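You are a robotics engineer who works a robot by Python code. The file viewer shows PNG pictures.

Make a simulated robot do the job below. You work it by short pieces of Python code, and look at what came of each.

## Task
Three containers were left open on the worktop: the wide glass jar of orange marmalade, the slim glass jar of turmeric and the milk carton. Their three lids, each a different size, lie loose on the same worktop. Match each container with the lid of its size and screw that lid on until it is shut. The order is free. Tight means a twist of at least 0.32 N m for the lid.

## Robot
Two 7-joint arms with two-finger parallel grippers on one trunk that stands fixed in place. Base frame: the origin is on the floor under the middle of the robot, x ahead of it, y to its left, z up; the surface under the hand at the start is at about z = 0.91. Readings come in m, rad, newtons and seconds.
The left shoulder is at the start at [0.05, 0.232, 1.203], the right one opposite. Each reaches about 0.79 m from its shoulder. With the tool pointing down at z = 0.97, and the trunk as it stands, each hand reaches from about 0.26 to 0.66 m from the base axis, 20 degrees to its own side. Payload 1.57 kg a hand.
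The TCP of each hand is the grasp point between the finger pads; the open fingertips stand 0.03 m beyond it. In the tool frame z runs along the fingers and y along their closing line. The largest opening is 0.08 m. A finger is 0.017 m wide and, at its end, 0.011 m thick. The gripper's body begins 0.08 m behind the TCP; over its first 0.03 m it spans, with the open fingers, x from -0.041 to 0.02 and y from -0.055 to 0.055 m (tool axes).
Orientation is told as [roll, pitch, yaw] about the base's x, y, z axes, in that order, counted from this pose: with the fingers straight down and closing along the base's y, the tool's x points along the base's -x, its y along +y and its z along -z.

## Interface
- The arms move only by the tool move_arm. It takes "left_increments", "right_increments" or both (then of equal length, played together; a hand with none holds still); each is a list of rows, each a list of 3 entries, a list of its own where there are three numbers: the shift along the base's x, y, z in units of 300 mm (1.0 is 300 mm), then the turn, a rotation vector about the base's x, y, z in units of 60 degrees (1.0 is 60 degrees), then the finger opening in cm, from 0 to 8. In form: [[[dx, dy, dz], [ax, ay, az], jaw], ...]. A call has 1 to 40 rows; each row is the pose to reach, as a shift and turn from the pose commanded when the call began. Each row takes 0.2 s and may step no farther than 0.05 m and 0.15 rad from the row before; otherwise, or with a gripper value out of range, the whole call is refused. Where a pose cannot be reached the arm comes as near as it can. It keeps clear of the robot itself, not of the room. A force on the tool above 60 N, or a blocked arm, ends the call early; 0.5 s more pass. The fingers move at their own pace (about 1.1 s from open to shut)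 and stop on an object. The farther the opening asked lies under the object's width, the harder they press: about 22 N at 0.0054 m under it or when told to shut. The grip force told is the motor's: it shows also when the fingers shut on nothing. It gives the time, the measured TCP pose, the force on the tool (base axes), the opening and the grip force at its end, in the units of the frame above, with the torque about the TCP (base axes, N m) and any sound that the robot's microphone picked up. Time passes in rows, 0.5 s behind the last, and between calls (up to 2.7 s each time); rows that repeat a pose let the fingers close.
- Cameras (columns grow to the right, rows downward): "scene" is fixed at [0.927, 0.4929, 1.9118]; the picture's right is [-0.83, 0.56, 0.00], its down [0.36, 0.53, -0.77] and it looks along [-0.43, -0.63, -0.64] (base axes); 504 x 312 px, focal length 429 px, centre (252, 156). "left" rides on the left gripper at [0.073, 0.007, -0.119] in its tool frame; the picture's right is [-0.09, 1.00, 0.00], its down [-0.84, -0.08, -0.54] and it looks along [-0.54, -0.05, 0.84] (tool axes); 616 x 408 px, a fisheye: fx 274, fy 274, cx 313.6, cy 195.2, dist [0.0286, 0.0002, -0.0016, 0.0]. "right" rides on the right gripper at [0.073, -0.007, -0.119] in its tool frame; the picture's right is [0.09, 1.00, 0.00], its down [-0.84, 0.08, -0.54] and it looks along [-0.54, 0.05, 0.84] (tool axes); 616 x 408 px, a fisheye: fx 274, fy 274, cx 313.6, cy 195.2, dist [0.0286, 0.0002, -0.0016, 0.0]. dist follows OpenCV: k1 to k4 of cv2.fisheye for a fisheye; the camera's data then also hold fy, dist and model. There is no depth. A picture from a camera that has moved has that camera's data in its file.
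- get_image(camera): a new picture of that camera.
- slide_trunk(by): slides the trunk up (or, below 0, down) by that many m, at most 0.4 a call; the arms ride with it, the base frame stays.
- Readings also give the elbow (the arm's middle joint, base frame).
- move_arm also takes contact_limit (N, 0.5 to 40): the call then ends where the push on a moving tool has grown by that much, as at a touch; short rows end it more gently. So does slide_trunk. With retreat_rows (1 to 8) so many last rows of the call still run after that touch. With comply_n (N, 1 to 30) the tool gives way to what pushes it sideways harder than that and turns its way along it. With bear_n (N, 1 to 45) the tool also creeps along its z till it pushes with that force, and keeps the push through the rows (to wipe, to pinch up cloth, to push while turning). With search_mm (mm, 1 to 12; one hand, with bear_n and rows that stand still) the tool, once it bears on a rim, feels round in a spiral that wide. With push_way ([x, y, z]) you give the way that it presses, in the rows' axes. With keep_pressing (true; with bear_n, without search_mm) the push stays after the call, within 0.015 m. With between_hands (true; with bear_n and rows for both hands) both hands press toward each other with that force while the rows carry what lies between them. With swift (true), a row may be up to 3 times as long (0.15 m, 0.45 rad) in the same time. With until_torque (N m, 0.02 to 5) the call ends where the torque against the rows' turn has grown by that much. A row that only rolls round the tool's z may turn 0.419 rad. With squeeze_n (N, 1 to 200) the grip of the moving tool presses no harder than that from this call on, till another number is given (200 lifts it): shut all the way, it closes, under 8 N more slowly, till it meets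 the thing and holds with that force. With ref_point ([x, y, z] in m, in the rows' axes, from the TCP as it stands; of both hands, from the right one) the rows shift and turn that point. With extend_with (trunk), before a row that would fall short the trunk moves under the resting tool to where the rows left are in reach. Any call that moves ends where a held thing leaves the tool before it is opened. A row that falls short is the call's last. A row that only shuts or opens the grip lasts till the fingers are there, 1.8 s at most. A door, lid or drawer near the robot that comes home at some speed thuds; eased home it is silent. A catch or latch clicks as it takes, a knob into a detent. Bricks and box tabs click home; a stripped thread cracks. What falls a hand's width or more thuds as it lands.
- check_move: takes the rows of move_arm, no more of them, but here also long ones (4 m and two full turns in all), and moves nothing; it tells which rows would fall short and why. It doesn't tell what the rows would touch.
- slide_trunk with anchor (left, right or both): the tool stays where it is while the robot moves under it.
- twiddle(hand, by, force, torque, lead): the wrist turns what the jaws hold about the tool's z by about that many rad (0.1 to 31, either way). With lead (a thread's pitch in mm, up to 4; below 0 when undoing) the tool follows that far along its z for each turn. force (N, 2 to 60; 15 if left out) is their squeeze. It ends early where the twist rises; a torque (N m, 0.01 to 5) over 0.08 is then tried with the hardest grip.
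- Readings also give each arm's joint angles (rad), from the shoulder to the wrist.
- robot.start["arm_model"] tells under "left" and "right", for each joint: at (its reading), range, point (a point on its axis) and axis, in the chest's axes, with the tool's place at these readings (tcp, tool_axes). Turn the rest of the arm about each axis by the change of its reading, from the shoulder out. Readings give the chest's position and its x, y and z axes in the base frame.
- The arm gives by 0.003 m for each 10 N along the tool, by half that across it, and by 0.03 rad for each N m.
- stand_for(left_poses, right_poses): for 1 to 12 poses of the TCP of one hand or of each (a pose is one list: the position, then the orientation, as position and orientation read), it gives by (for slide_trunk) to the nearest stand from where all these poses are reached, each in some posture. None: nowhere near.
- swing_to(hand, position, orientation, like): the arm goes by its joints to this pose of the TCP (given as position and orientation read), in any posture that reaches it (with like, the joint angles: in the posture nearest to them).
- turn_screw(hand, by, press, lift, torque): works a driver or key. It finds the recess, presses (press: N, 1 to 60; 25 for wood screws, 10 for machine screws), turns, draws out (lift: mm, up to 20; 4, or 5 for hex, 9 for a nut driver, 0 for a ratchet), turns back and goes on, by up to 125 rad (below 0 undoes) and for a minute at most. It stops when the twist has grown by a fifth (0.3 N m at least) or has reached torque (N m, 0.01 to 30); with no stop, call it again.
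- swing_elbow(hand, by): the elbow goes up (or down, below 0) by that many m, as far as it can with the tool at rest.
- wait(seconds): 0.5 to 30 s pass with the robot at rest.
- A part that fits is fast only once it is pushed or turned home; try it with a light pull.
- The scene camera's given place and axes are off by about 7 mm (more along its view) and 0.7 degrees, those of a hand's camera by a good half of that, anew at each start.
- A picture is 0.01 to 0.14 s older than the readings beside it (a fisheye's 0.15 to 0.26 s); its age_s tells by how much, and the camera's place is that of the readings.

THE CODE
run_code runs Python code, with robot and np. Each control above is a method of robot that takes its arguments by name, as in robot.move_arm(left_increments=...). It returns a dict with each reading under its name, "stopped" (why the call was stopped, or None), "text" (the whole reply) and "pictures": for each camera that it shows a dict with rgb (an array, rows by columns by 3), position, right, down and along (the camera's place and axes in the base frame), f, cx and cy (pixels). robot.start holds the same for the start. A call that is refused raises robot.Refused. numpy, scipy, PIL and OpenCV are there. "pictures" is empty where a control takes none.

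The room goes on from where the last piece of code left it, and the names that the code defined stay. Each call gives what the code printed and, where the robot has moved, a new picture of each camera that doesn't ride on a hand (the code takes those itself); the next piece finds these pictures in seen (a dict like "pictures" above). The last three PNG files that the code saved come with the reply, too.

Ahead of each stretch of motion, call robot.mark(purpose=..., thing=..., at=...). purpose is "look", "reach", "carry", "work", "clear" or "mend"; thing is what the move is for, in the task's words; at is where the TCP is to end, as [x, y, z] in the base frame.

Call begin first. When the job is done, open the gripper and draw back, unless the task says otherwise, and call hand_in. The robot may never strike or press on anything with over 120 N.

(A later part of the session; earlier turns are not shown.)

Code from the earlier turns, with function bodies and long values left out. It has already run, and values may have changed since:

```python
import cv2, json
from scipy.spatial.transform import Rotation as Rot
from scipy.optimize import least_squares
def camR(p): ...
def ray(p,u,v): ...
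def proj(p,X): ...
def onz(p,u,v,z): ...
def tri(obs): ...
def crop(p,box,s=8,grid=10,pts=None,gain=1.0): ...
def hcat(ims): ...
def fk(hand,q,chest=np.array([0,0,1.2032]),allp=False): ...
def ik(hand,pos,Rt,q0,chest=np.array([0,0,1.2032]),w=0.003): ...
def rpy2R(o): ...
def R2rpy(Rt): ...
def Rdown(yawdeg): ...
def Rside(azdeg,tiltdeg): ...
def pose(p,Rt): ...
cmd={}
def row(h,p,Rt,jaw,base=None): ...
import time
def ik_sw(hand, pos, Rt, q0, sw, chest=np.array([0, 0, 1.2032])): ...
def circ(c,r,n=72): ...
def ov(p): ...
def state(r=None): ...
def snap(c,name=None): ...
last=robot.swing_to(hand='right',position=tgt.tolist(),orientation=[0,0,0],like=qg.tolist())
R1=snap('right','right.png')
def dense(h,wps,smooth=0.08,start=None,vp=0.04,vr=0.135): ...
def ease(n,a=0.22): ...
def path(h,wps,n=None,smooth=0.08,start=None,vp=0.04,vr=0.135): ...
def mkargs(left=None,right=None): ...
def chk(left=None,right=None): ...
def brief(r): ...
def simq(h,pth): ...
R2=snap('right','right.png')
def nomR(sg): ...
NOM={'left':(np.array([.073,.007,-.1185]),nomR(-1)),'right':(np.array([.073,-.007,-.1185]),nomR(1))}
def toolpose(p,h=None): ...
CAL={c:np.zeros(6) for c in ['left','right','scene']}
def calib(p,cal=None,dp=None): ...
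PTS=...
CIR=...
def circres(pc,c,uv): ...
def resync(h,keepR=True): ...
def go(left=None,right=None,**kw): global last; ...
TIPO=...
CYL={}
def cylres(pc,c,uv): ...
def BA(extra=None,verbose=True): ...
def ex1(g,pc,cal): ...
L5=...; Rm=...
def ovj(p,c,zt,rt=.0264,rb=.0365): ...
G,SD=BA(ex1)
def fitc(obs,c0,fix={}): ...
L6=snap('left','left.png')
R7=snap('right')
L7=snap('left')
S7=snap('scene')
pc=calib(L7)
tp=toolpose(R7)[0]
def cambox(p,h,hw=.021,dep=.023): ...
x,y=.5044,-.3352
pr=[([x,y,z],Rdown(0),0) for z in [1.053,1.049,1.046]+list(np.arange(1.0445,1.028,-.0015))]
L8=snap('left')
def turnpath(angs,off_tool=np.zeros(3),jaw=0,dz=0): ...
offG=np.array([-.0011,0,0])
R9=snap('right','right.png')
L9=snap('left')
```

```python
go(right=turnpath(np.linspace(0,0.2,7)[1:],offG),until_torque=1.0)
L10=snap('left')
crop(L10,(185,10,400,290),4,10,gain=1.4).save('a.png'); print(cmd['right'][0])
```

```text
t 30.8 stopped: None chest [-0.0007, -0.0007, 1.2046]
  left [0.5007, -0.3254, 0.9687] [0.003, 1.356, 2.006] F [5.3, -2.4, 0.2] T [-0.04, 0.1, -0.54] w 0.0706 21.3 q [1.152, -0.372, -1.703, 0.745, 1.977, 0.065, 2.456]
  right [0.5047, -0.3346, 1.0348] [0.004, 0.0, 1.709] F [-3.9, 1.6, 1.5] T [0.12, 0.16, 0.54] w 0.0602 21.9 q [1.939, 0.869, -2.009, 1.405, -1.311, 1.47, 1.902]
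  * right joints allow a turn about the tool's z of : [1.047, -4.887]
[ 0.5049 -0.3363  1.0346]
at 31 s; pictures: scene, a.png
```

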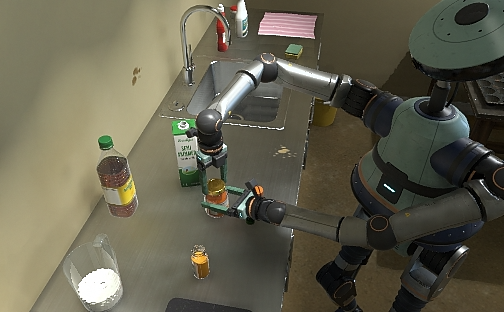

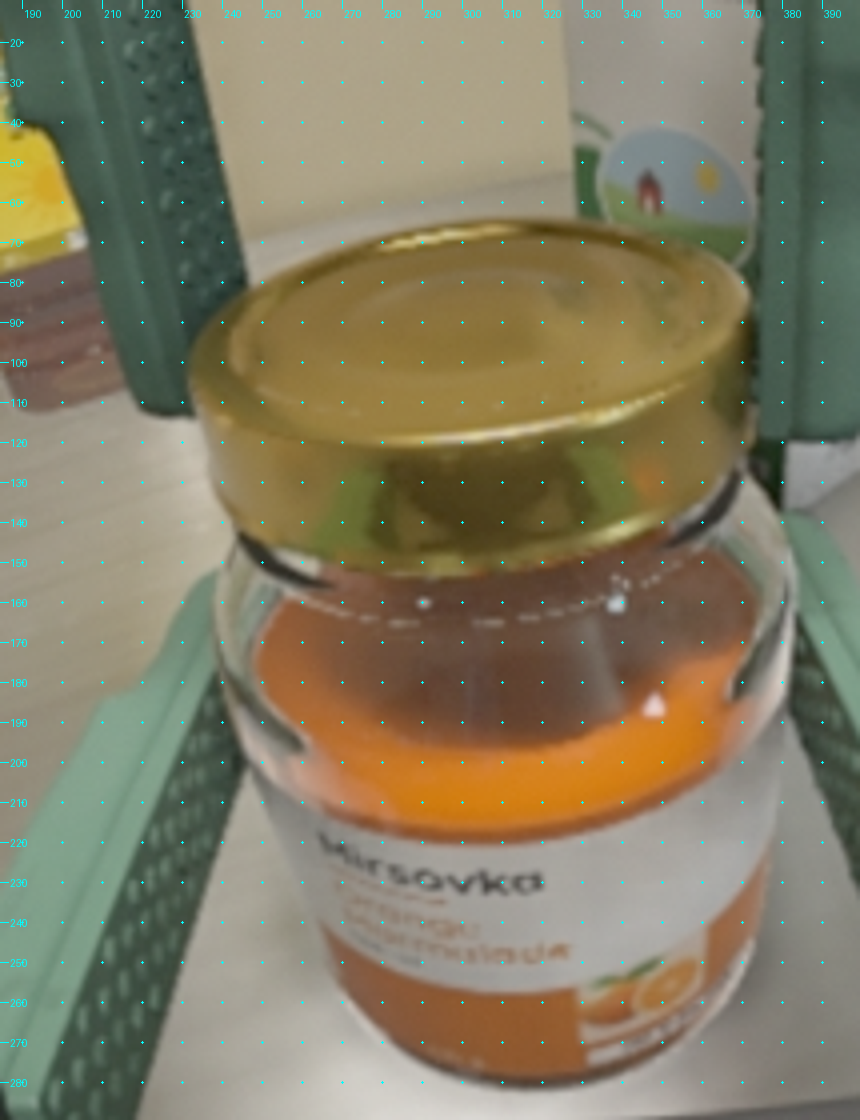

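```python
R10=snap('right')
hcat([crop(R10,(70,200,190,330),7,gain=1.3),crop(L5,(0,175,115,295),7,gain=1.4)]).save('a.png')
hcat([crop(R9,(415,155,472,212),10),crop(L6,(500,270,575,355),9)]).save('b.png')
q=state()['right'][2].copy(); q[6]=-2.5
for x in [.60,.61,.615,.62,.625]:
    qq,e=ik('right',np.array([x,-.165,1.04]),Rdown(0),q,w=.0005); print(x,qq.round(2),round(e,4))
```

```text
0.6 [ 1.77  0.22 -1.91  0.72 -1.22  1.53 -2.67] 0.0
0.61 [ 1.75  0.16 -1.9   0.59 -1.22  1.55 -2.74] 0.0
0.615 [ 1.74  0.12 -1.9   0.51 -1.22  1.56 -2.78] 0.0
0.62 [ 1.72  0.07 -1.9   0.4  -1.22  1.58 -2.83] 0.0
0.625 [ 1.68 -0.03 -1.91  0.19 -1.22  1.62 -2.93] 0.0001
at 31 s; pictures: a.png, b.png
```

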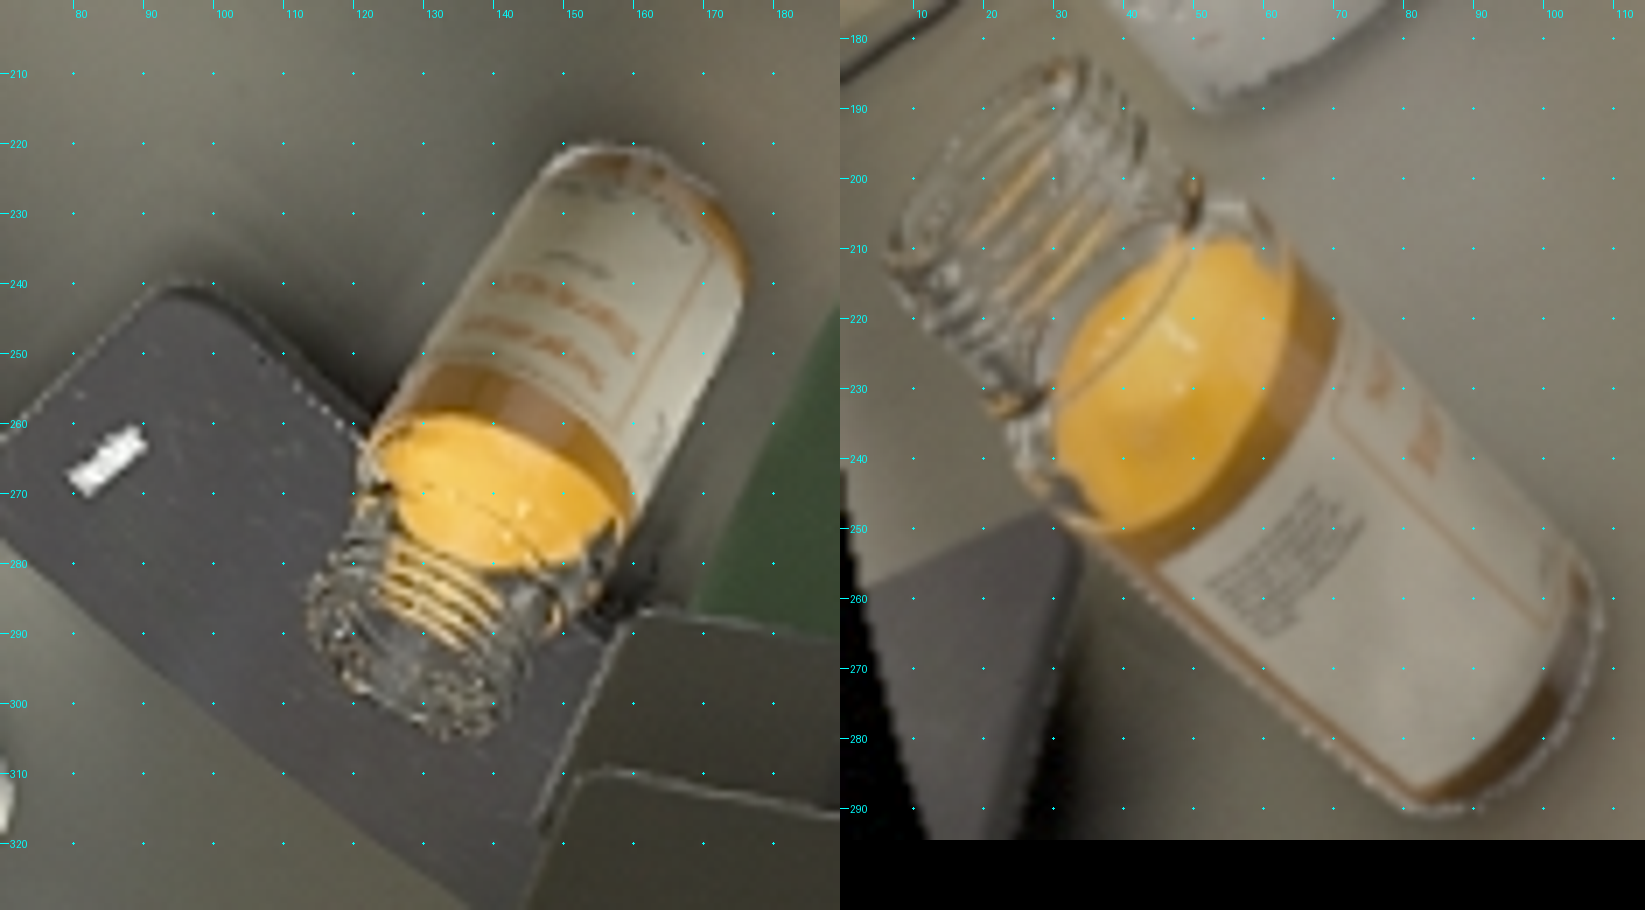

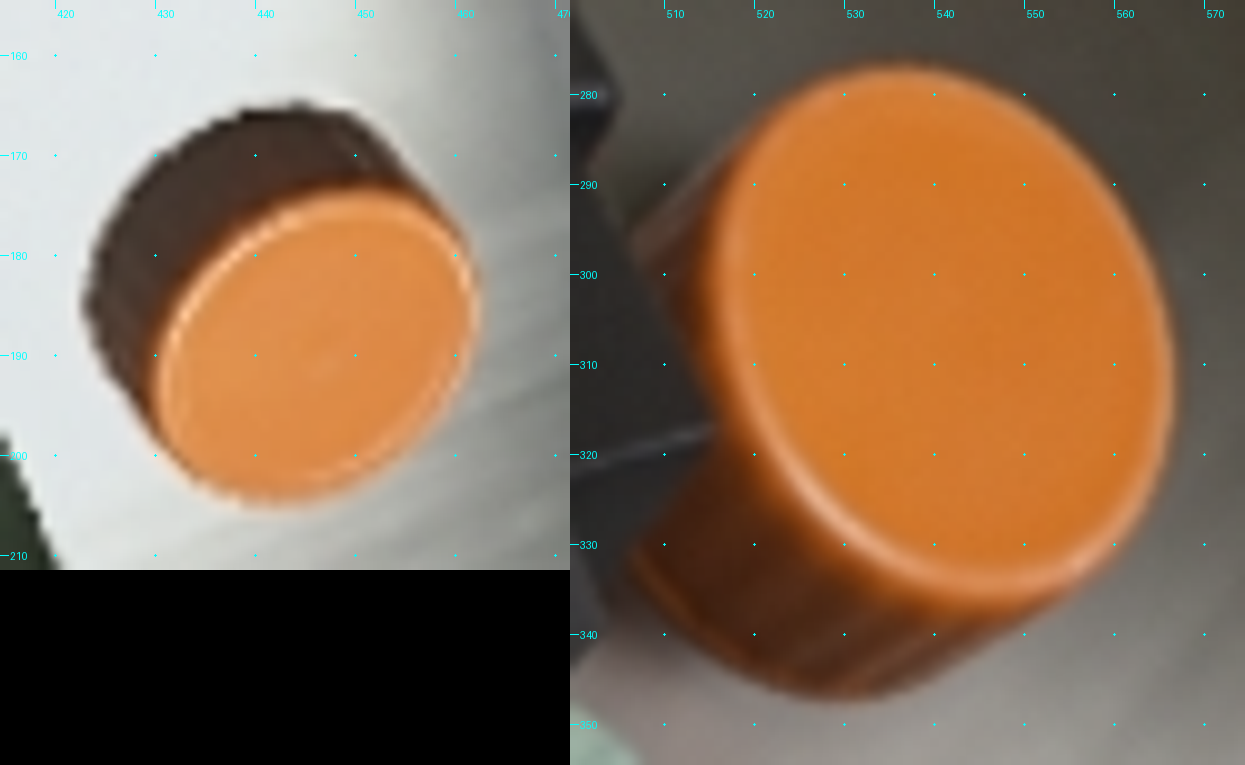

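```python
R10['cmd']['right'][0]=R10['cmd']['right'][0]+1  # loaded pose: do not use the commanded one
PTS['orange']+=[(R9,446,189.6),(L6,541,306)]
PTS['logo'].append((R10,85,265.3))
CIR['or_top']=([.36,-.318,.928,.019],[(R9,[(462.6,184),(458.5,196),(450,203.3),(442,205.3),(433,201.5),(429.2,192),(433,181),(441,175),(451,173),(459,176.5)]),(L6,[(536,276.3),(548,279.5),(560,291),(566.7,310),(563,327),(548,337),(532,333),(520,321),(514,302),(520,284)])])
CIR['or_bot']=([.36,-.318,.91,.019],[(R9,[(444,164.6),(436,166.6),(430,170.5),(425,177),(422.7,184)]),(L6,[(529,347.5),(520,345),(512,339.5),(506,332)])])
CYL['turm']=([.654,-.159,.022],[(R10,[(145.5,225),(135,241),(124,257.5),(174.5,246),(168,258),(161,271)]),(L5,[(66,213),(80,228.5),(100,250.5),(36,254),(55,269.5),(76,287)]),(R2,[(255.5,254),(251.3,271),(246.5,290),(301,260),(300,280),(299,300)]),(R1,[(297.3,190),(296.4,205),(324.5,188),(324.8,200)])])
CIR['turm_top']=([.654,-.159,1.005,.016],[(L5,[(7,211),(9,203),(17,193),(26,185.5),(33,183.5)]),(R1,[(311,234.3),(300,226),(322.5,226),(304,232),(319,231.5)]),(R10,[(113.5,287),(118,296),(127,302.5),(135,305),(141,301)])])
def ex2(g,pc,cal): return ex1(g,pc,cal)+list((g('or_top')-g('or_bot'))[[0,1,3]]/0.0003)+list((g('turm')[:2]-g('turm_top')[:2])/.0003)+[(g('or_bot')[2]-.91)/.001]
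G,SD=BA(ex2)
```

```text
orange [ 0.3603 -0.3208  0.9248] [[0.1, 0.1], [-0.9, 0.0], [-0.9, -0.9], [-1.0, 0.5], [-0.0, -0.0]]
green [ 0.4458 -0.2336  0.9208] [[0.0, -0.1], [-0.1, 0.2], [0.5, -0.0], [0.2, -0.1], [-0.3, 0.0]]
goldc [ 0.5448 -0.1348  0.9226] [[-0.3, -0.2], [-0.1, 0.1], [0.8, 0.2], [0.2, -0.2], [-0.1, -0.3], [-0.1, 0.1]]
c_tl [ 0.552  -0.4854  1.1296] [[0.0, 0.2], [-0.2, 0.1], [0.4, 0.0], [-0.1, -0.0]]
c_tr [ 0.4906 -0.4563  1.1295] [[0.1, -0.2], [-0.1, -0.2], [0.1, 0.1]]
c_br [ 0.4629 -0.5122  1.1303] [[0.1, 0.4], [-0.2, 0.1]]
spout [ 0.5077 -0.4969  1.1421] [[0.0, 0.1], [-0.1, 0.0]]
c_base_l [ 0.55   -0.4828  0.91  ] [[0.0, -0.1], [0.5, 0.2], [0.2, 0.4], [-0.3, -0.4]]
c_base_r [ 0.4921 -0.4571  0.9104] [[0.3, -0.3], [0.1, 0.1], [0.2, 0.2], [0.3, 0.3], [-0.2, 0.3]]
barn [ 0.5286 -0.4714  0.9821] [[-0.2, 0.3], [0.7, -0.5], [0.3, -0.0], [0.0, -0.3], [-0.3, 0.0]]
logo [ 0.8101 -0.0572  0.9264] [[0.3, -0.0], [-0.3, -0.2], [-0.2, 0.2], [0.2, 0.1]]
b1 [0.7907 1.143  0.3578] [[0.0, 0.1], [-0.2, -0.1], [0.1, -0.2], [0.1, 0.2]]
b2 [0.7207 1.2194 0.3544] [[0.2, 0.2], [0.1, 0.1], [-0.2, 0.1], [-0.2, -0.3]]
f1 [0.5807 1.3095 0.1403] [[-0.1, 0.2], [-0.0, -0.4], [0.2, 0.2]]
f2 [0.4796 1.3973 0.1469] [[-0.1, 0.1], [0.0, -0.1], [0.1, 0.0]]
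lab1 [ 0.5232 -0.303   0.9427] [[0.4, -0.4], [-0.6, 0.1], [-0.4, -0.1]]
lab2 [ 0.5223 -0.3001  0.9285] [[-0.0, -0.1], [0.0, 0.1]]
lab3 [ 0.487  -0.3052  0.9276] [[0.1, 0.2], [-0.5, -0.2], [-0.1, 0.4]]
gold_top [ 0.5446 -0.1348  0.9236  0.0293] [0.5, 0.14, 0.55]
gold_bot [ 0.5445 -0.1348  0.9091  0.0295] [0.25, 0.22, 0.1]
marm_top [ 0.506  -0.3349  1.0112  0.0263] [0.37, 0.47, 0.28, 0.35]
or_top [ 0.3594 -0.3214  0.9244  0.0193] [0.43, 0.25]
or_bot [ 0.3594 -0.3212  0.9079  0.0197] [0.25, 0.3]
turm_top [ 0.6582 -0.1591  1.0082  0.0156] [0.41, 0.38, 0.61]
marm [ 0.5059 -0.335   0.0362] [0.78, 0.9, 0.25, 0.47]
turm [ 0.6583 -0.1592  0.0218] [0.38, 0.68, 0.35, 0.46]
tips right [[0.1, 0.4], [0.1, -0.4], [0.2, 0.6], [-0.0, 0.5]] [-0.0001  0.0004 -0.0014 -0.    ]
tips left [[-0.1, -0.1], [0.5, -0.1], [-0.1, 0.4], [0.1, 0.1]] [-0.0001  0.0004 -0.0014 -0.    ]
tips right [[0.1, -0.0], [0.1, -0.3], [0.3, -0.1], [-0.2, 0.0]] [-0.0001  0.0004 -0.0014 -0.    ]
tips right [[-0.1, -0.4], [0.0, 0.0], [0.5, -0.4], [0.0, 0.0]] [-0.0001  0.0004 -0.0014 -0.    ]
left [-0.      0.0028  0.0037 -0.0086  0.0035  0.007 ] [0.0003 0.0005 0.0007 0.0016 0.0015 0.0013]
right [-0.0015 -0.0034  0.0088 -0.0026 -0.0005  0.    ] [0.0003 0.0005 0.0007 0.0019 0.0014 0.001 ]
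scene [-0.0023  0.0013  0.02   -0.0074 -0.0023  0.003 ] [0.0044 0.0043 0.0049 0.0033 0.0033 0.0044]
at 31 s; pictures: none, as the robot has not moved
```

```python
Rt_=Rside(-47,12); pt=np.array([.657,-.159,.957])
yaw0=np.degrees(R2rpy(cmd['right'][1])[2]); print(yaw0)
p0=cmd['right'][0]; l0=cmd['left'][0]
cR=[p0,cmd['right'][1],7.4]; cL=[l0,Rm,8]
pr=path('right',[(p0+[0,0,.045],Rdown(yaw0+12),7.4),([.40,-.325,1.07],Rdown(175),6),([.3597,-.3205,.985],Rdown(215),5.4)],n=21,start=cR,smooth=.04,vp=.02)
pl=path('left',[(l0-.085*Rm[:,2],Rm,8),([.52,-.13,.985],Rside(-52,12),8),(pt-.075*Rt_[:,2],Rt_,7)],n=21,start=cL,smooth=.06)
chk(pl,pr)
for a,b in zip(pl,pr):
    tips=[a[0]+a[1]@[0,s*.04,.03] for s in(-1,1)]
    print(a[0],[round(np.linalg.norm(t[:2]-[.505,-.335])-.0365,3) for t in tips],[round(np.linalg.norm(t[:2]-pt[:2])-.022,3) for t in tips],b[0],round(np.degrees(R2rpy(b[1])[2])),round(b[2],1))
```

```text
95.54354060799713
check: every row is in reach
[ 0.5008 -0.3261  0.9681] [np.float64(0.008), np.float64(0.008)] [np.float64(0.184), np.float64(0.255)] [ 0.5049 -0.3363  1.0367] 96 7.4
[ 0.4981 -0.3207  0.9694] [np.float64(0.006), np.float64(0.006)] [np.float64(0.181), np.float64(0.253)] [ 0.5049 -0.3363  1.0432] 98 7.4
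[ 0.4937 -0.3116  0.9715] [np.float64(0.004), np.float64(0.004)] [np.float64(0.176), np.float64(0.249)] [ 0.5048 -0.3363  1.0538] 101 7.4
[ 0.4875 -0.2989  0.9745] [np.float64(0.005), np.float64(0.005)] [np.float64(0.17), np.float64(0.244)] [ 0.504  -0.3362  1.0673] 105 7.4
[ 0.4799 -0.2829  0.9783] [np.float64(0.013), np.float64(0.012)] [np.float64(0.163), np.float64(0.239)] [ 0.4987 -0.3356  1.0769] 111 7.3
[ 0.4735 -0.2661  0.9818] [np.float64(0.026), np.float64(0.023)] [np.float64(0.156), np.float64(0.234)] [ 0.4881 -0.3345  1.078 ] 118 7.2
[ 0.4716 -0.2491  0.9842] [np.float64(0.043), np.float64(0.033)] [np.float64(0.146), np.float64(0.226)] [ 0.4763 -0.3332  1.0769] 126 7.0
[ 0.4755 -0.2319  0.9851] [np.float64(0.062), np.float64(0.041)] [np.float64(0.133), np.float64(0.213)] [ 0.4644 -0.3319  1.0759] 134 6.9
[ 0.4825 -0.2146  0.9852] [np.float64(0.081), np.float64(0.05)] [np.float64(0.117), np.float64(0.197)] [ 0.4525 -0.3306  1.0748] 141 6.7
[ 0.4901 -0.1973  0.9852] [np.float64(0.101), np.float64(0.061)] [np.float64(0.103), np.float64(0.182)] [ 0.4407 -0.3294  1.0737] 149 6.5
[ 0.4978 -0.1799  0.9851] [np.float64(0.122), np.float64(0.075)] [np.float64(0.09), np.float64(0.167)] [ 0.4288 -0.3281  1.0726] 156 6.4
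[ 0.5056 -0.1627  0.9851] [np.float64(0.142), np.float64(0.09)] [np.float64(0.08), np.float64(0.153)] [ 0.417  -0.3268  1.0715] 164 6.2
[ 0.5143 -0.1464  0.9848] [np.float64(0.161), np.float64(0.105)] [np.float64(0.072), np.float64(0.139)] [ 0.4055 -0.3256  1.0689] 172 6.1
[ 0.5257 -0.1334  0.9838] [np.float64(0.178), np.float64(0.117)] [np.float64(0.064), np.float64(0.124)] [ 0.3959 -0.3245  1.0597] 179 5.9
[ 0.541  -0.125   0.9819] [np.float64(0.193), np.float64(0.127)] [np.float64(0.054), np.float64(0.107)] [ 0.388  -0.3237  1.0446] -173 5.8
[ 0.5585 -0.1192  0.9795] [np.float64(0.206), np.float64(0.136)] [np.float64(0.043), np.float64(0.088)] [ 0.3803 -0.3228  1.0284] -165 5.7
[ 0.5758 -0.1142  0.977 ] [np.float64(0.219), np.float64(0.146)] [np.float64(0.036), np.float64(0.07)] [ 0.3729 -0.322   1.0129] -158 5.6
[ 0.5895 -0.1103  0.9751] [np.float64(0.229), np.float64(0.155)] [np.float64(0.035), np.float64(0.056)] [ 0.3671 -0.3213  1.0007] -152 5.5
[ 0.5992 -0.1075  0.9737] [np.float64(0.237), np.float64(0.161)] [np.float64(0.036), np.float64(0.045)] [ 0.363  -0.3209  0.9919] -148 5.4
[ 0.605  -0.1059  0.9729] [np.float64(0.242), np.float64(0.165)] [np.float64(0.037), np.float64(0.039)] [ 0.3605 -0.3206  0.9867] -146 5.4
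[ 0.607  -0.1053  0.9726] [np.float64(0.243), np.float64(0.167)] [np.float64(0.037), np.float64(0.037)] [ 0.3597 -0.3205  0.985 ] -145 5.4
at 31 s; pictures: scene
```

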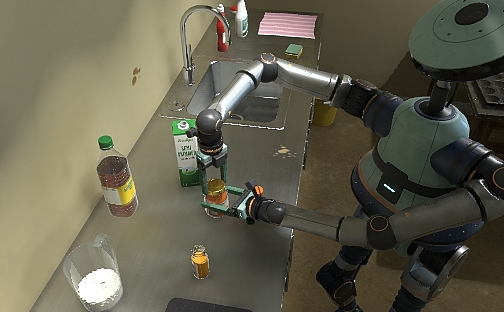

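```python
robot.mark(purpose='clear',thing='marmalade jar',at=(p0+[0,0,.045]).tolist())
go([(l0,Rm,8)],[(p0,cmd['right'][1],7.4)])
L11=snap('left'); R11=snap('right')
if last['left_grip_width']>.078 and last['right_grip_width']>.07:
    robot.mark(purpose='reach',thing='orange lid of the turmeric jar',at=[.3597,-.3205,.942])
    go(pl,pr)
    R12=snap('right','right.png'); L12=snap('left','left.png'); S12=snap('scene')
crop(L11,(185,10,400,290),4,10,gain=1.4).save('a.png')
```

```text
t 31.7 stopped: None chest [-0.0009, -0.0005, 1.2046]
  left [0.5007, -0.3251, 0.9687] [0.0, 1.357, 2.002] F [-0.1, -0.2, 0.2] T [-0.03, -0.01, 0.01] w 0.08 0.0 q [1.147, -0.37, -1.696, 0.745, 1.97, 0.063, 2.452]
  right [0.5046, -0.3343, 1.0348] [0.008, 0.001, 1.71] F [0.3, 0.7, -0.3] T [-0.02, -0.01, 0.0] w 0.0737 0.1 q [1.937, 0.867, -2.009, 1.403, -1.311, 1.473, 1.901]
  * left_mean force : [-0.61, 0.0, -0.39]
  * right_mean force : [-0.09, 0.36, 0.22]
  * left joints allow a turn about the tool's z of : [5.76, -1.571]
  * right joints allow a turn about the tool's z of : [1.047, -4.887]
t 36.4 stopped: None chest [-0.0009, -0.0004, 1.2051]
  left [0.607, -0.1039, 0.9732] [-0.006, 1.361, 2.304] F [0.8, -0.3, 0.2] T [0.02, -0.01, -0.04] w 0.0707 0.0 q [1.424, 0.161, -2.028, 1.239, 2.374, 0.391, 2.45]
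  right [0.3611, -0.3199, 0.9853] [0.0, 0.004, -2.518] F [-0.6, 1.0, 0.3] T [-0.01, -0.02, -0.01] w 0.0535 0.2 q [1.915, 1.278, -1.995, 2.103, -1.534, 1.44, 0.178]
  * left joints allow a turn about the tool's z of : [5.934, -1.396]
  * right joints allow a turn about the tool's z of : [2.793, -3.142]
at 36 s; pictures: scene, right.png, left.png, a.png
```

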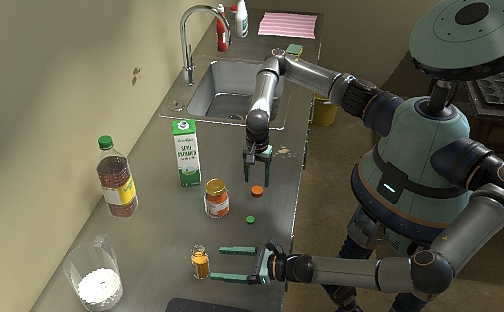

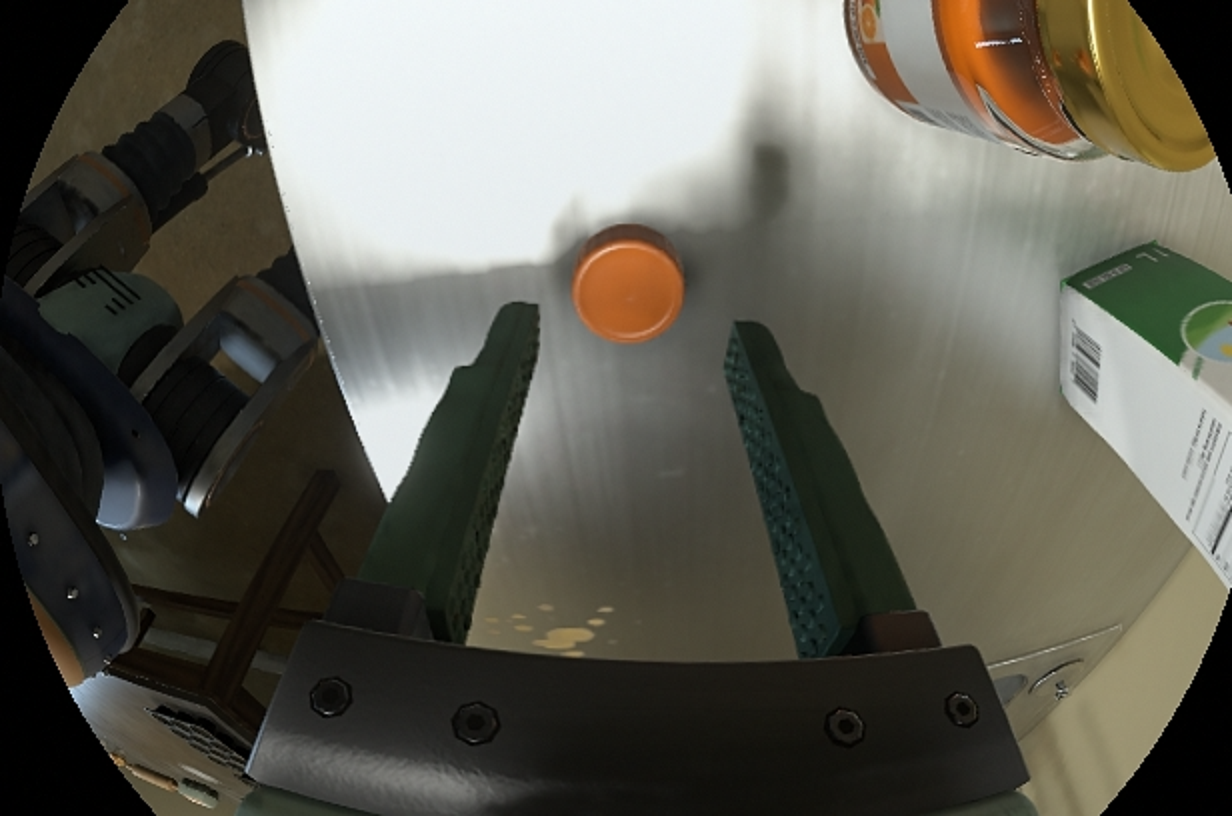

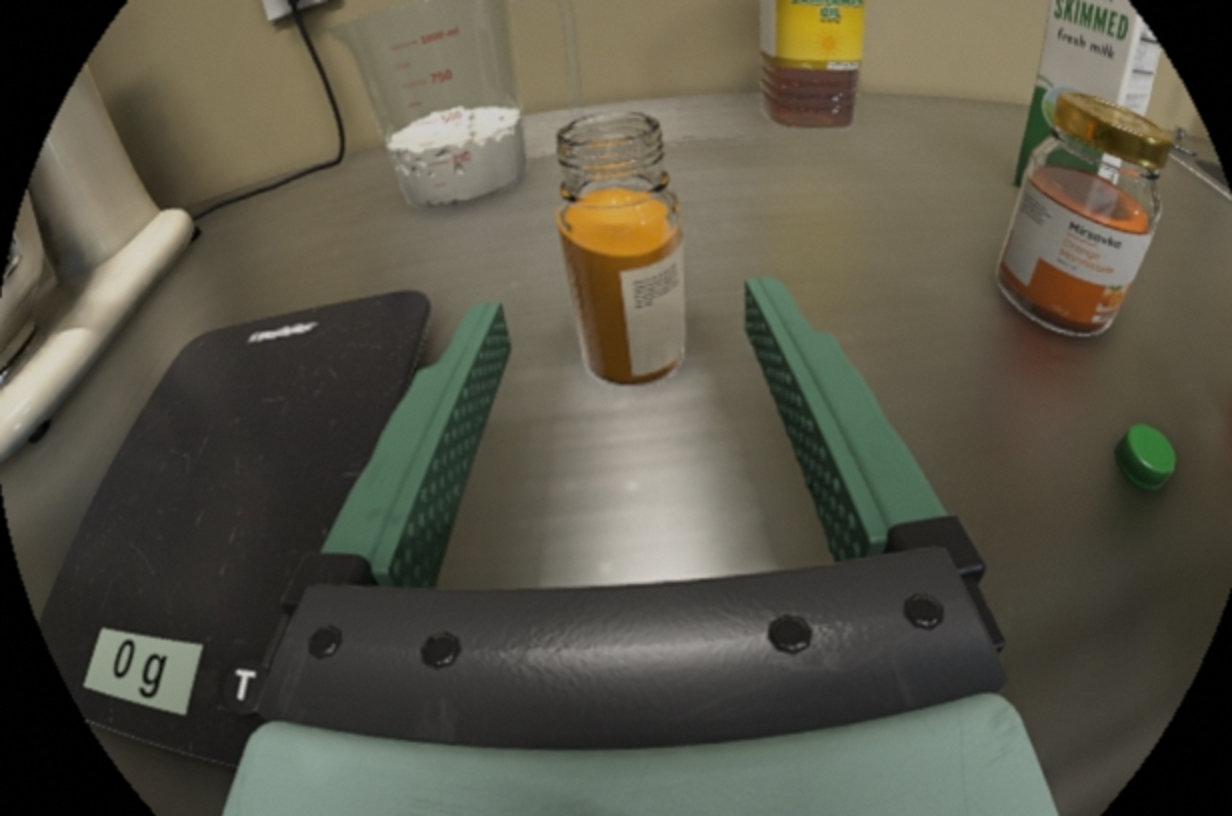

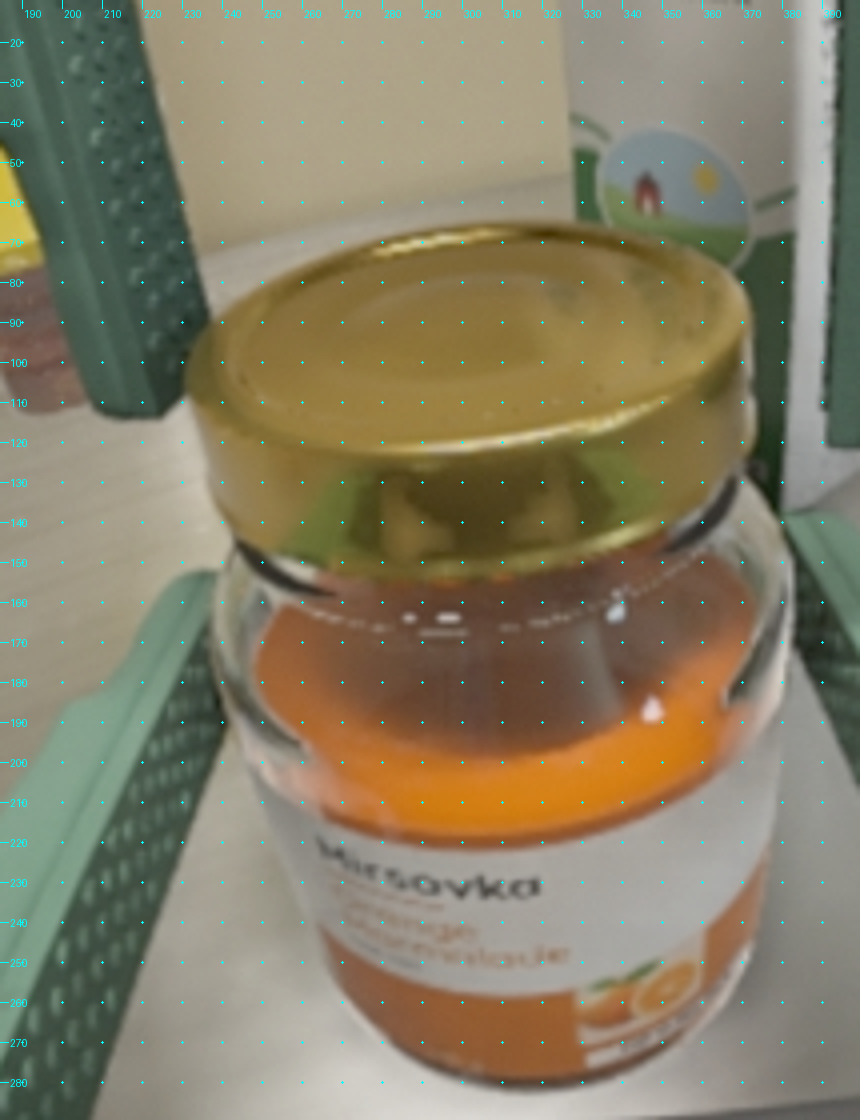

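```python
for p in (R12,L12):
    h=p['cam']; p['cmd'][h][0]=p['cmd'][h][0]+1; tp=toolpose(p); print(h,tp[0]-cmd[h][0],Rot.from_matrix(tp[1]@cmd[h][1].T).as_rotvec()); cmd[h][0],cmd[h][1]=tp
pc=calib(R12)
crop(R12,(255,100,385,195),10,10,[(proj(pc,circ(G['or_top'][:3],G['or_top'][3],36)),'blue'),(proj(pc,circ(G['or_bot'][:3],G['or_bot'][3],36)),'lime')]).save('a.png')
pc=calib(L12)
crop(L12,(245,45,385,200),8,10,[(proj(pc,circ(G['turm_top'][:3],G['turm_top'][3],36)),'red'),(proj(pc,circ(np.r_[G['turm'][:2],.96],G['turm'][2],36)),'blue')],gain=1.3).save('b.png')
hcat([crop(R12,(515,105,616,215),6),crop(L12,(545,200,600,255),10,gain=1.4)]).save('c.png')
```

```text
right [0.0003 0.0009 0.0004] [ 0.0014 -0.0016  0.0128]
left [-0.0001  0.0009  0.0007] [ 0.0015 -0.0006 -0.01  ]
at 36 s; pictures: a.png, b.png, c.png
```

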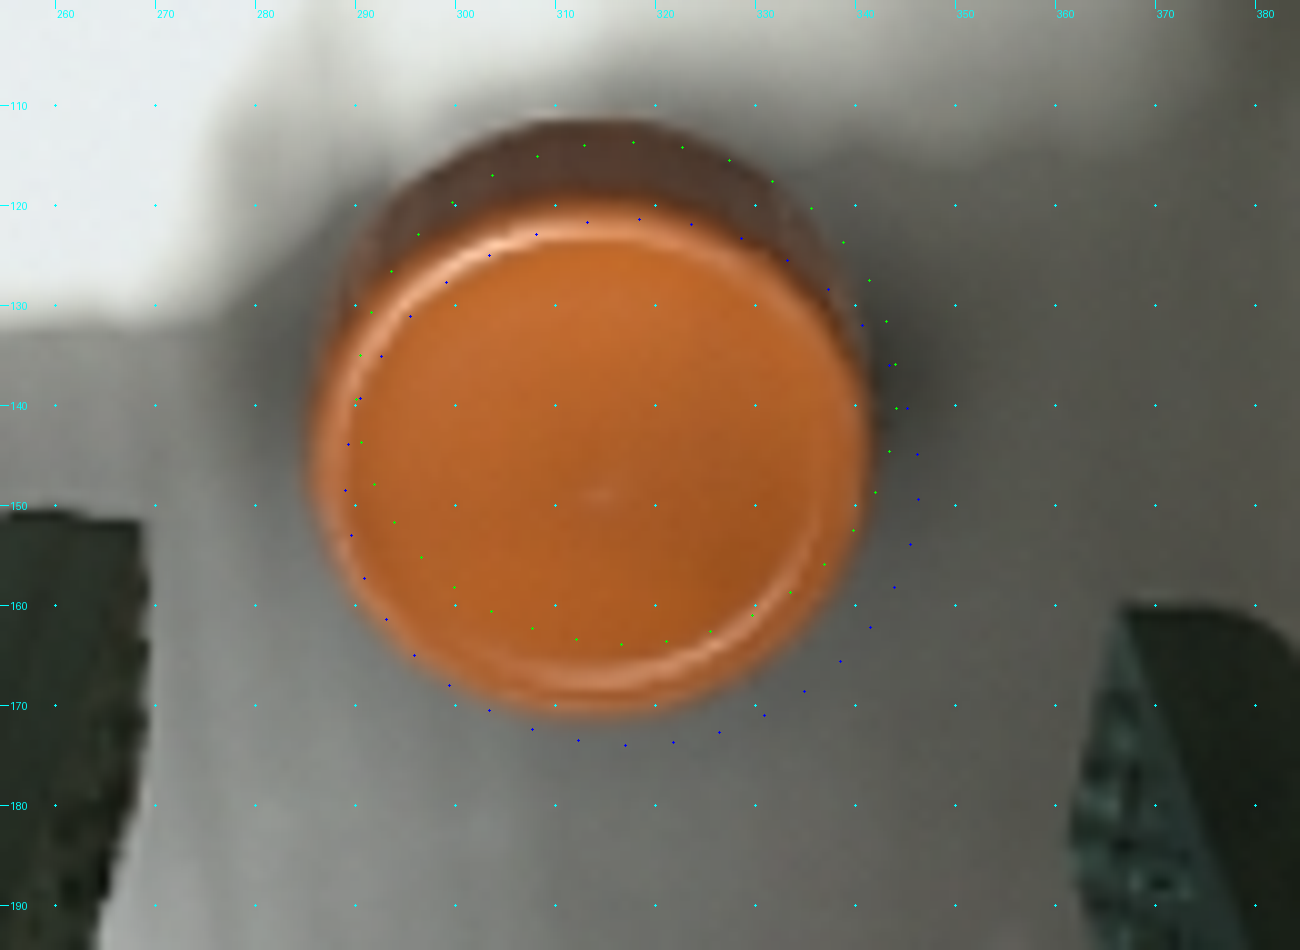

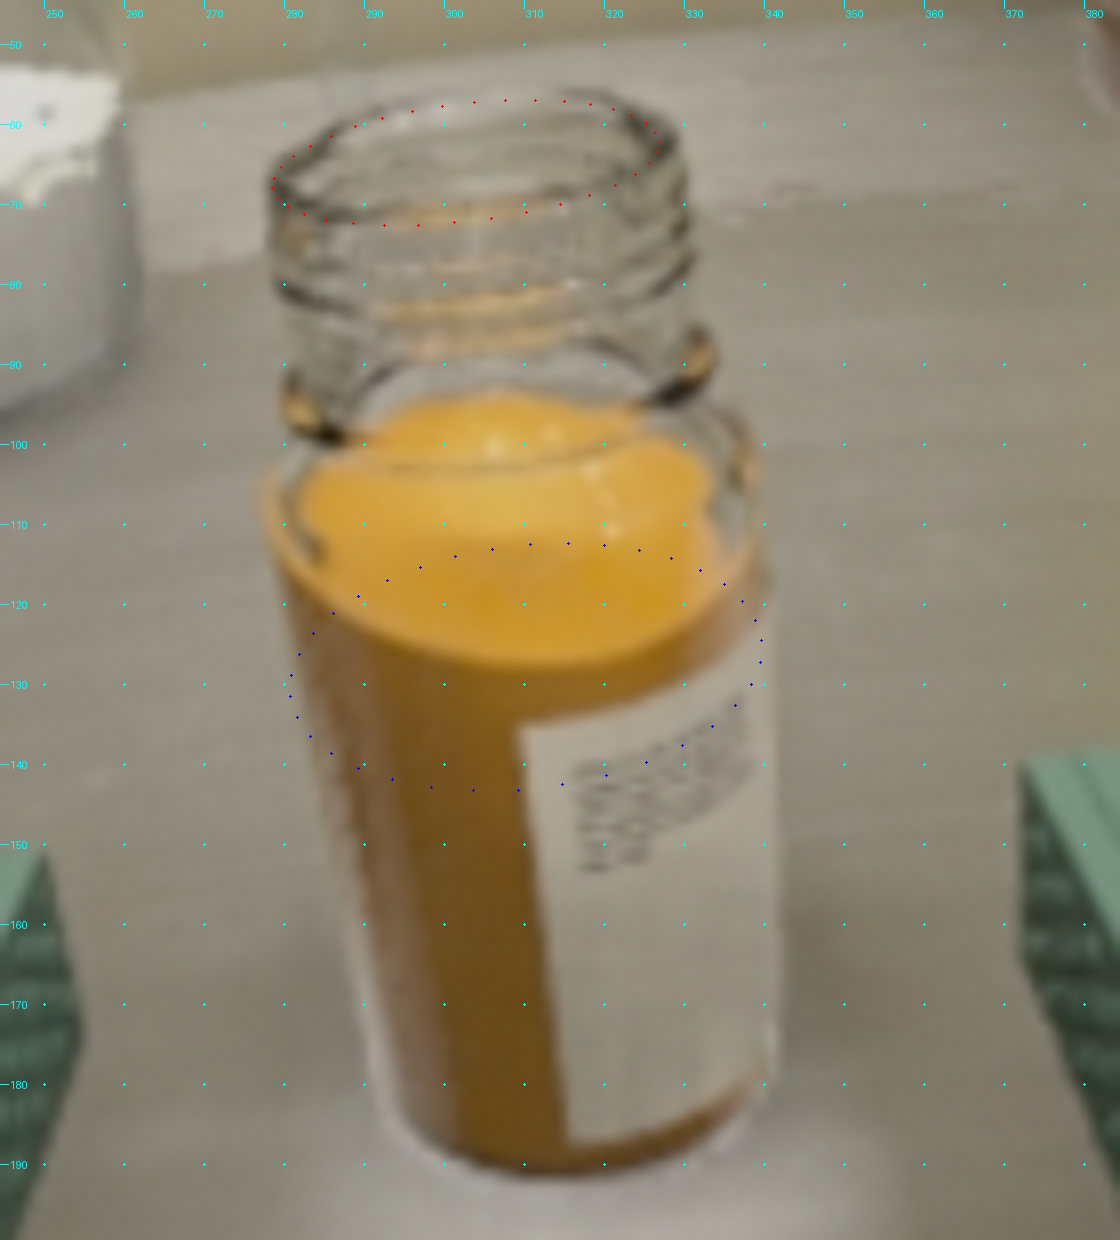

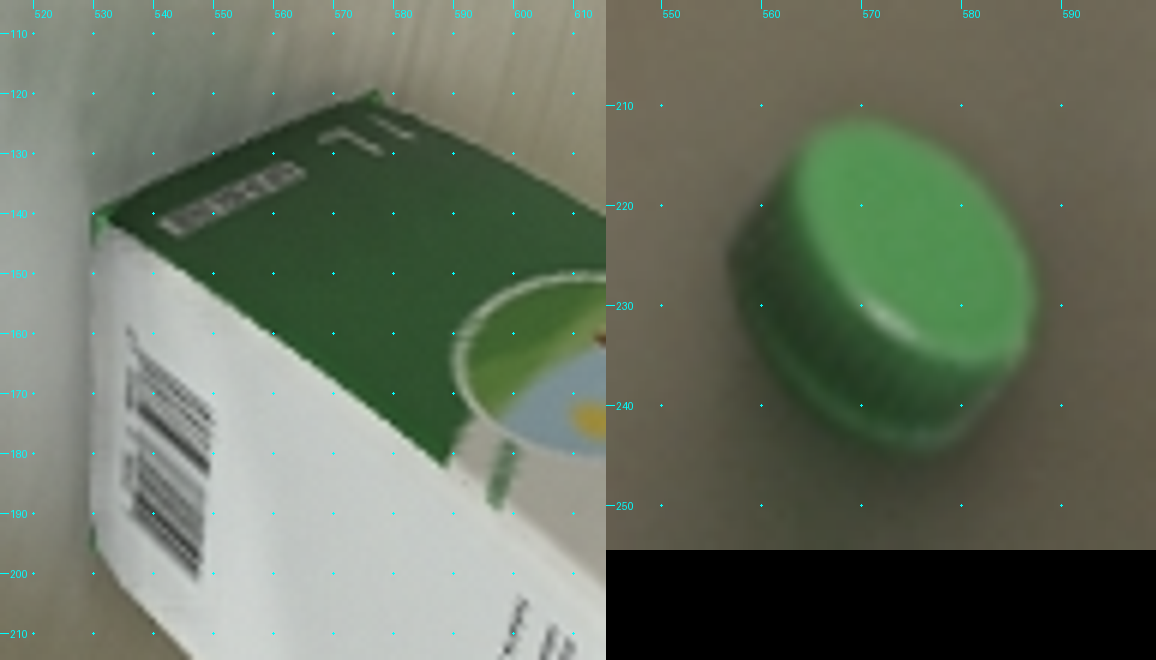

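```python
for c in CAL: CAL[c]=np.r_[CAL[c][:6],0,0,0,0]
_calib0=calib
def calib(p,cal=None,dp=None):
    cal=cal or CAL; d=cal[p['cam']]
    o=_calib0(p,{p['cam']:d[:6]},dp)
    o['f']=p['f']*(1+d[6]); o['cx']=p['cx']+d[8]*274; o['cy']=p['cy']+d[9]*274
    if 'fy' in p: o['fy']=p['fy']*(1+d[6]); o['dist']=p['dist']+[d[7],0,0,0]
    return o
def BA(extra=None,verbose=True):
    ims=[]
    for o in list(PTS.values())+[v[1] for v in CIR.values()]+[v[1] for v in CYL.values()]:
        for e in o:
            if not any(e[0] is i for i in ims): ims.append(e[0])
    x0=[];ix={}
    def add(k,v): ix[k]=slice(len(x0),len(x0)+len(v)); x0.extend(v)
    for c in CAL: add(c,CAL[c])
    for i,p in enumerate(ims):
        if p['cam']!='scene': add(id(p),p.get('dp',np.zeros(6)))
    for k,o in PTS.items(): add(k,tri([(calib(p),u,v) for p,u,v in o])[0])
    for k,(c,o) in list(CIR.items())+list(CYL.items()): add(k,G.get(k,c))
    add('tip',[0,0,0,0])
    def f(x,rep=False):
        g=lambda k:x[ix[k]]; cal={c:g(c) for c in CAL}; r=[]
        pc={id(p):calib(p,cal,g(id(p)) if id(p) in ix else None) for p in ims}
        for c in CAL: r.append(cal[c]/(np.array([.004,.004,.008,.008,.008,.008,.01,.007,.005,.005])*(1.2 if c=='scene' else .7)))
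        for p in ims:
            if id(p) in ix: r.append(g(id(p))/[.0005,.0005,.0005,.0015,.0015,.0015])
        for k,o in PTS.items():
            e=np.array([proj(pc[id(p)],g(k))[0]-[u,v] for p,u,v in o]); r.append(e.ravel()/.5)
            if rep: print(k,g(k),e.round(1).tolist())
        for D,fn in ((CIR,circres),(CYL,cylres)):
          for k,(c,o) in D.items():
            e=[fn(pc[id(p)],g(k),uv) for p,uv in o]; r+= [a/.7 for a in e]
            if rep: print(k,g(k),[round(float(np.sqrt((a**2).mean())),2) for a in e])
        t=g('tip'); r.append(t/[.001,.002,.003,.0003])
        for h,p,w,uv in TIPO:
            pp=calib(p,cal,np.zeros(6)); tp,Rt=p['tp']
            X=np.array([tp+Rt@np.array([sx*(.0085+t[0])+t[3],sy*(w/2+t[1]),.03+t[2]]) for sy in (-1,1) for sx in (1,-1)])
            e=np.nan_to_num(proj(pp,X)-np.array(uv,float)); r.append(e.ravel()/.5)
            if rep: print('tips',h,e.round(1).tolist(),t)
        if extra: r.append(np.array(extra(g,pc,cal)))
        return np.concatenate(r)
    s=least_squares(f,np.array(x0,float),x_scale=0.001,loss='soft_l1',f_scale=2,max_nfev=15)
    if verbose: f(s.x,True)
    sd=np.sqrt(np.diag(np.linalg.pinv(s.jac.T@s.jac)))
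    for c in CAL: CAL[c]=s.x[ix[c]]; print(c,CAL[c],sd[ix[c]])
    for p in ims:
        if id(p) in ix: p['dp']=s.x[ix[id(p)]]
    print('dp',np.array([p['dp'] for p in ims if 'dp' in p]).std(0))
    return {k:s.x[v] for k,v in ix.items()},{k:sd[v] for k,v in ix.items()}
CIR['or_top'][1].append((R12,[(285,146),(342,144),(314,171.5),(290,160),(300,168),(328,167.5),(338,157.5),(314,119.3),(297,125),(332,125)]))
CIR['or_bot'][1].append((R12,[(314,111),(303,113),(294,118.5),(325,113.2)]))
PTS['c_base_r'].append((R12,530,139.5)); PTS['c_base_l'].append((R12,577.5,119.5)); PTS['green'].append((L12,575.3,223.6))
CYL['turm'][1].append((L12,[(277.3,108),(281.5,128),(285.5,148),(290,172),(339.7,110),(341,130),(342,150),(342.2,170)]))
CIR['turm_top'][1].append((L12,[(279,67.5),(286,61),(300,57.3),(314,56),(324,58.3),(328,62),(322,66.5),(305,70.5),(287,71.5)]))
TIPO.append(('right',R12,.0535,[(268.6,151.6),(np.nan,np.nan),(366.2,159.7),(361.5,185)]))
TIPO.append(('left',L12,.0705,[(250.2,150.8),(254.8,175),(371.8,139.5),(372,165)]))
t0=time.time();G,SD=BA(ex2);print(time.time()-t0,R12['dp'],L12['dp'])
```

```text
orange [ 0.3601 -0.3188  0.9255] [[0.3, 0.2], [-0.4, 0.1], [-0.3, -0.5], [-0.7, 0.2], [0.1, -0.1]]
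green [ 0.4454 -0.2331  0.92  ] [[0.1, 0.1], [0.0, -0.0], [0.4, -0.2], [0.5, -0.1], [-0.4, 0.0], [0.0, -0.3]]
goldc [ 0.5447 -0.1346  0.9225] [[-0.3, -0.3], [-0.2, 0.1], [0.6, 0.3], [0.0, -0.2], [-0.1, -0.4], [0.0, 0.0]]
c_tl [ 0.5514 -0.4847  1.1302] [[0.0, 0.2], [-0.2, 0.2], [0.2, -0.0], [-0.1, -0.0]]
c_tr [ 0.4902 -0.4557  1.13  ] [[-0.0, -0.3], [0.1, -0.1], [0.0, 0.0]]
c_br [ 0.4621 -0.5116  1.1309] [[0.0, 0.3], [-0.2, 0.1]]
spout [ 0.507  -0.4964  1.1426] [[0.0, 0.0], [-0.0, 0.0]]
c_base_l [ 0.5494 -0.483   0.9104] [[-0.1, -0.2], [0.2, 0.3], [-0.1, 0.4], [-0.3, -0.3], [-0.3, -0.2]]
c_base_r [ 0.4914 -0.4573  0.9099] [[0.3, -0.2], [-0.1, 0.0], [0.2, -0.1], [0.4, 0.5], [0.0, 0.1], [0.7, -0.0]]
barn [ 0.5282 -0.4716  0.9822] [[-0.4, 0.2], [0.5, -0.4], [0.2, -0.1], [-0.1, -0.3], [-0.2, -0.1]]
logo [ 0.8096 -0.057   0.9265] [[0.3, -0.1], [-0.4, -0.1], [-0.1, -0.0], [-0.1, 0.2]]
b1 [0.7965 1.1567 0.3479] [[-0.0, 0.0], [-0.2, -0.0], [0.1, -0.2], [0.1, 0.2]]
b2 [0.7265 1.2356 0.3433] [[0.3, 0.1], [0.1, 0.2], [-0.2, 0.1], [-0.2, -0.4]]
f1 [0.5851 1.328  0.1263] [[-0.1, 0.1], [0.0, -0.3], [0.1, 0.2]]
f2 [0.4832 1.4194 0.1311] [[-0.1, -0.1], [0.0, -0.0], [0.0, 0.1]]
lab1 [ 0.523  -0.303   0.9427] [[0.3, -0.4], [-0.4, 0.1], [-0.3, -0.1]]
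lab2 [ 0.5223 -0.3008  0.9279] [[-0.1, -0.1], [0.1, 0.2]]
lab3 [ 0.4868 -0.305   0.9277] [[0.0, 0.2], [-0.3, -0.1], [-0.0, 0.3]]
gold_top [ 0.5445 -0.1346  0.9237  0.0294] [0.49, 0.11, 0.53]
gold_bot [ 0.5444 -0.1347  0.909   0.0295] [0.23, 0.2, 0.1]
marm_top [ 0.5057 -0.335   1.0113  0.0264] [0.33, 0.48, 0.29, 0.35]
or_top [ 0.3595 -0.3192  0.9255  0.0192] [0.37, 0.26, 0.39]
or_bot [ 0.3596 -0.319   0.9091  0.0196] [0.26, 0.15, 0.31]
turm_top [ 0.6575 -0.1591  1.009   0.0157] [0.42, 0.31, 0.46, 0.32]
marm [ 0.5057 -0.3351  0.0363] [0.73, 0.84, 0.27, 0.45]
turm [ 0.6576 -0.1592  0.0218] [0.46, 0.71, 0.34, 0.44, 0.25]
tips right [[0.0, 0.5], [-0.0, -0.3], [-0.0, 0.5], [-0.1, 0.3]] [-0.0002  0.0005 -0.0023 -0.    ]
tips left [[-0.3, 0.1], [0.4, -0.0], [-0.2, 0.4], [0.0, -0.0]] [-0.0002  0.0005 -0.0023 -0.    ]
tips right [[0.0, 0.1], [0.0, -0.3], [0.2, -0.1], [-0.3, -0.1]] [-0.0002  0.0005 -0.0023 -0.    ]
tips right [[-0.2, -0.3], [0.0, 0.0], [0.3, -0.4], [0.0, 0.0]] [-0.0002  0.0005 -0.0023 -0.    ]
tips right [[0.4, -0.0], [0.0, 0.0], [0.1, 0.0], [-0.3, 0.0]] [-0.0002  0.0005 -0.0023 -0.    ]
tips left [[-0.4, -0.1], [0.5, 0.3], [0.4, -0.3], [0.1, -0.2]] [-0.0002  0.0005 -0.0023 -0.    ]
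left [-0.0001  0.0034  0.0026 -0.0073  0.0031  0.0086  0.0014 -0.0017 -0.0013 -0.0004] [0.0003 0.0005 0.0009 0.0032 0.0031 0.0015 0.0031 0.0025 0.003  0.0027]
right [-0.0015 -0.0027  0.0076 -0.0009  0.0005  0.0014  0.0007  0.0019  0.0005 -0.0001] [0.0003 0.0005 0.0009 0.003  0.003  0.0015 0.0032 0.0025 0.003  0.0026]
scene [-0.0018  0.0009  0.0056 -0.0066 -0.0018  0.0049  0.011  -0.      0.0006 -0.0018] [0.0044 0.0043 0.0089 0.0046 0.0045 0.0046 0.0075 0.0084 0.0056 0.0057]
dp [0.0005 0.0023 0.0011 0.0008 0.0005 0.0008]
17.98786211013794 [ 0.0004 -0.001   0.0003 -0.0005 -0.0001  0.0007] [ 0.0003  0.0001  0.     -0.0001  0.0001  0.0007]
at 36 s; pictures: none, as the robot has not moved
```

```python
for n in 'L0 R0p R1 R2 R3 R5 L5 L6 R9 R10 R12 L12'.split(): print(n,globals()[n].get('dp'),globals()[n]['tp'][0])
c,e=fitc([CIR['or_top'][1][-1]],G['or_top'],{2:.9258}); print(c,e,c[:3]-R12['dp'][:3])
```

```text
L0 [-0.     -0.0001  0.0001 -0.0002 -0.0001  0.0001] [ 0.3474 -0.0055  1.31  ]
R0p [-0.0003  0.0001 -0.      0.0009  0.0007 -0.0002] [ 0.2718 -0.308   1.2878]
R1 [ 0.0005  0.0001  0.0004  0.0006 -0.0011  0.0007] [ 0.4895 -0.1699  1.1902]
R2 [-0.0001 -0.      0.0027 -0.0017  0.0005 -0.0002] [ 0.5385 -0.1341  0.9847]
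R3 [-0.0007 -0.0004 -0.0024  0.0006  0.0002  0.0002] [ 0.5442 -0.1348  0.9425]
R5 [-0.0006 -0.0006 -0.0002 -0.0011  0.0003 -0.0007] [ 0.5298 -0.3045  1.0848]
L5 [ 0.0007  0.0001 -0.0001  0.0005 -0.0006 -0.0015] [ 0.4683 -0.2594  0.9872]
L6 [-0.0002 -0.      0.0001  0.      0.0001  0.    ] [ 0.5015 -0.3283  0.9682]
R9 [ 0.0006  0.0082 -0.0001  0.001  -0.0006 -0.0015] [ 0.5051 -0.3362  1.0346]
R10 [-0.0006  0.0002 -0.0003 -0.0001  0.0008  0.0014] [ 0.504  -0.3346  1.0345]
R12 [ 0.0004 -0.001   0.0003 -0.0005 -0.0001  0.0007] [ 0.36   -0.3196  0.9854]
L12 [ 0.0003  0.0001  0.     -0.0001  0.0001  0.0007] [ 0.6068 -0.1045  0.9733]
[ 0.3595 -0.3191  0.9258  0.019 ] 0.3152144125629659 [ 0.3591 -0.3181  0.9255]
at 36 s; pictures: none, as the robot has not moved
```

```python
r=robot.get_image(camera='right'); print(r.keys(), r['text'])
R13=snap('right'); L13=snap('left')
print(R13['position'],R12['position'],L13['position'],L12['position'])
def shift(a,b,box):
    x0,y0,x1,y1=box; f=lambda p:cv2.cvtColor(p['rgb'],cv2.COLOR_RGB2GRAY)[y0:y1,x0:x1].astype(np.float32)
    W=np.eye(2,3,dtype=np.float32); cc,W=cv2.findTransformECC(f(a),f(b),W,cv2.MOTION_TRANSLATION); return W[:,2],cc
print(shift(R12,R13,(275,105,355,180)),shift(R12,R13,(520,110,600,200)),shift(L12,L13,(270,50,350,200)),shift(L12,L13,(550,205,595,250)))
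hcat([crop(R13,(275,100,355,180),9),crop(L13,(265,45,355,200),7,gain=1.3)]).save('a.png')
```

```text
dict_keys(['stopped', 'text', 'taken', 'pictures']) taken
[ 0.4145 -0.2707  1.1037] [ 0.4145 -0.2707  1.1037] [ 0.5338 -0.0351  1.0698] [ 0.5338 -0.0351  1.0698]
(array([-0.0073,  0.0067], dtype=float32), 0.9999210774977638) (array([-0.0076, -0.0047], dtype=float32), 0.9999692113592331) (array([-0.0017,  0.0065], dtype=float32), 0.9998816472688323) (array([ 0.0015, -0.0062], dtype=float32), 0.9997902266139675)
at 36 s; pictures: a.png
```

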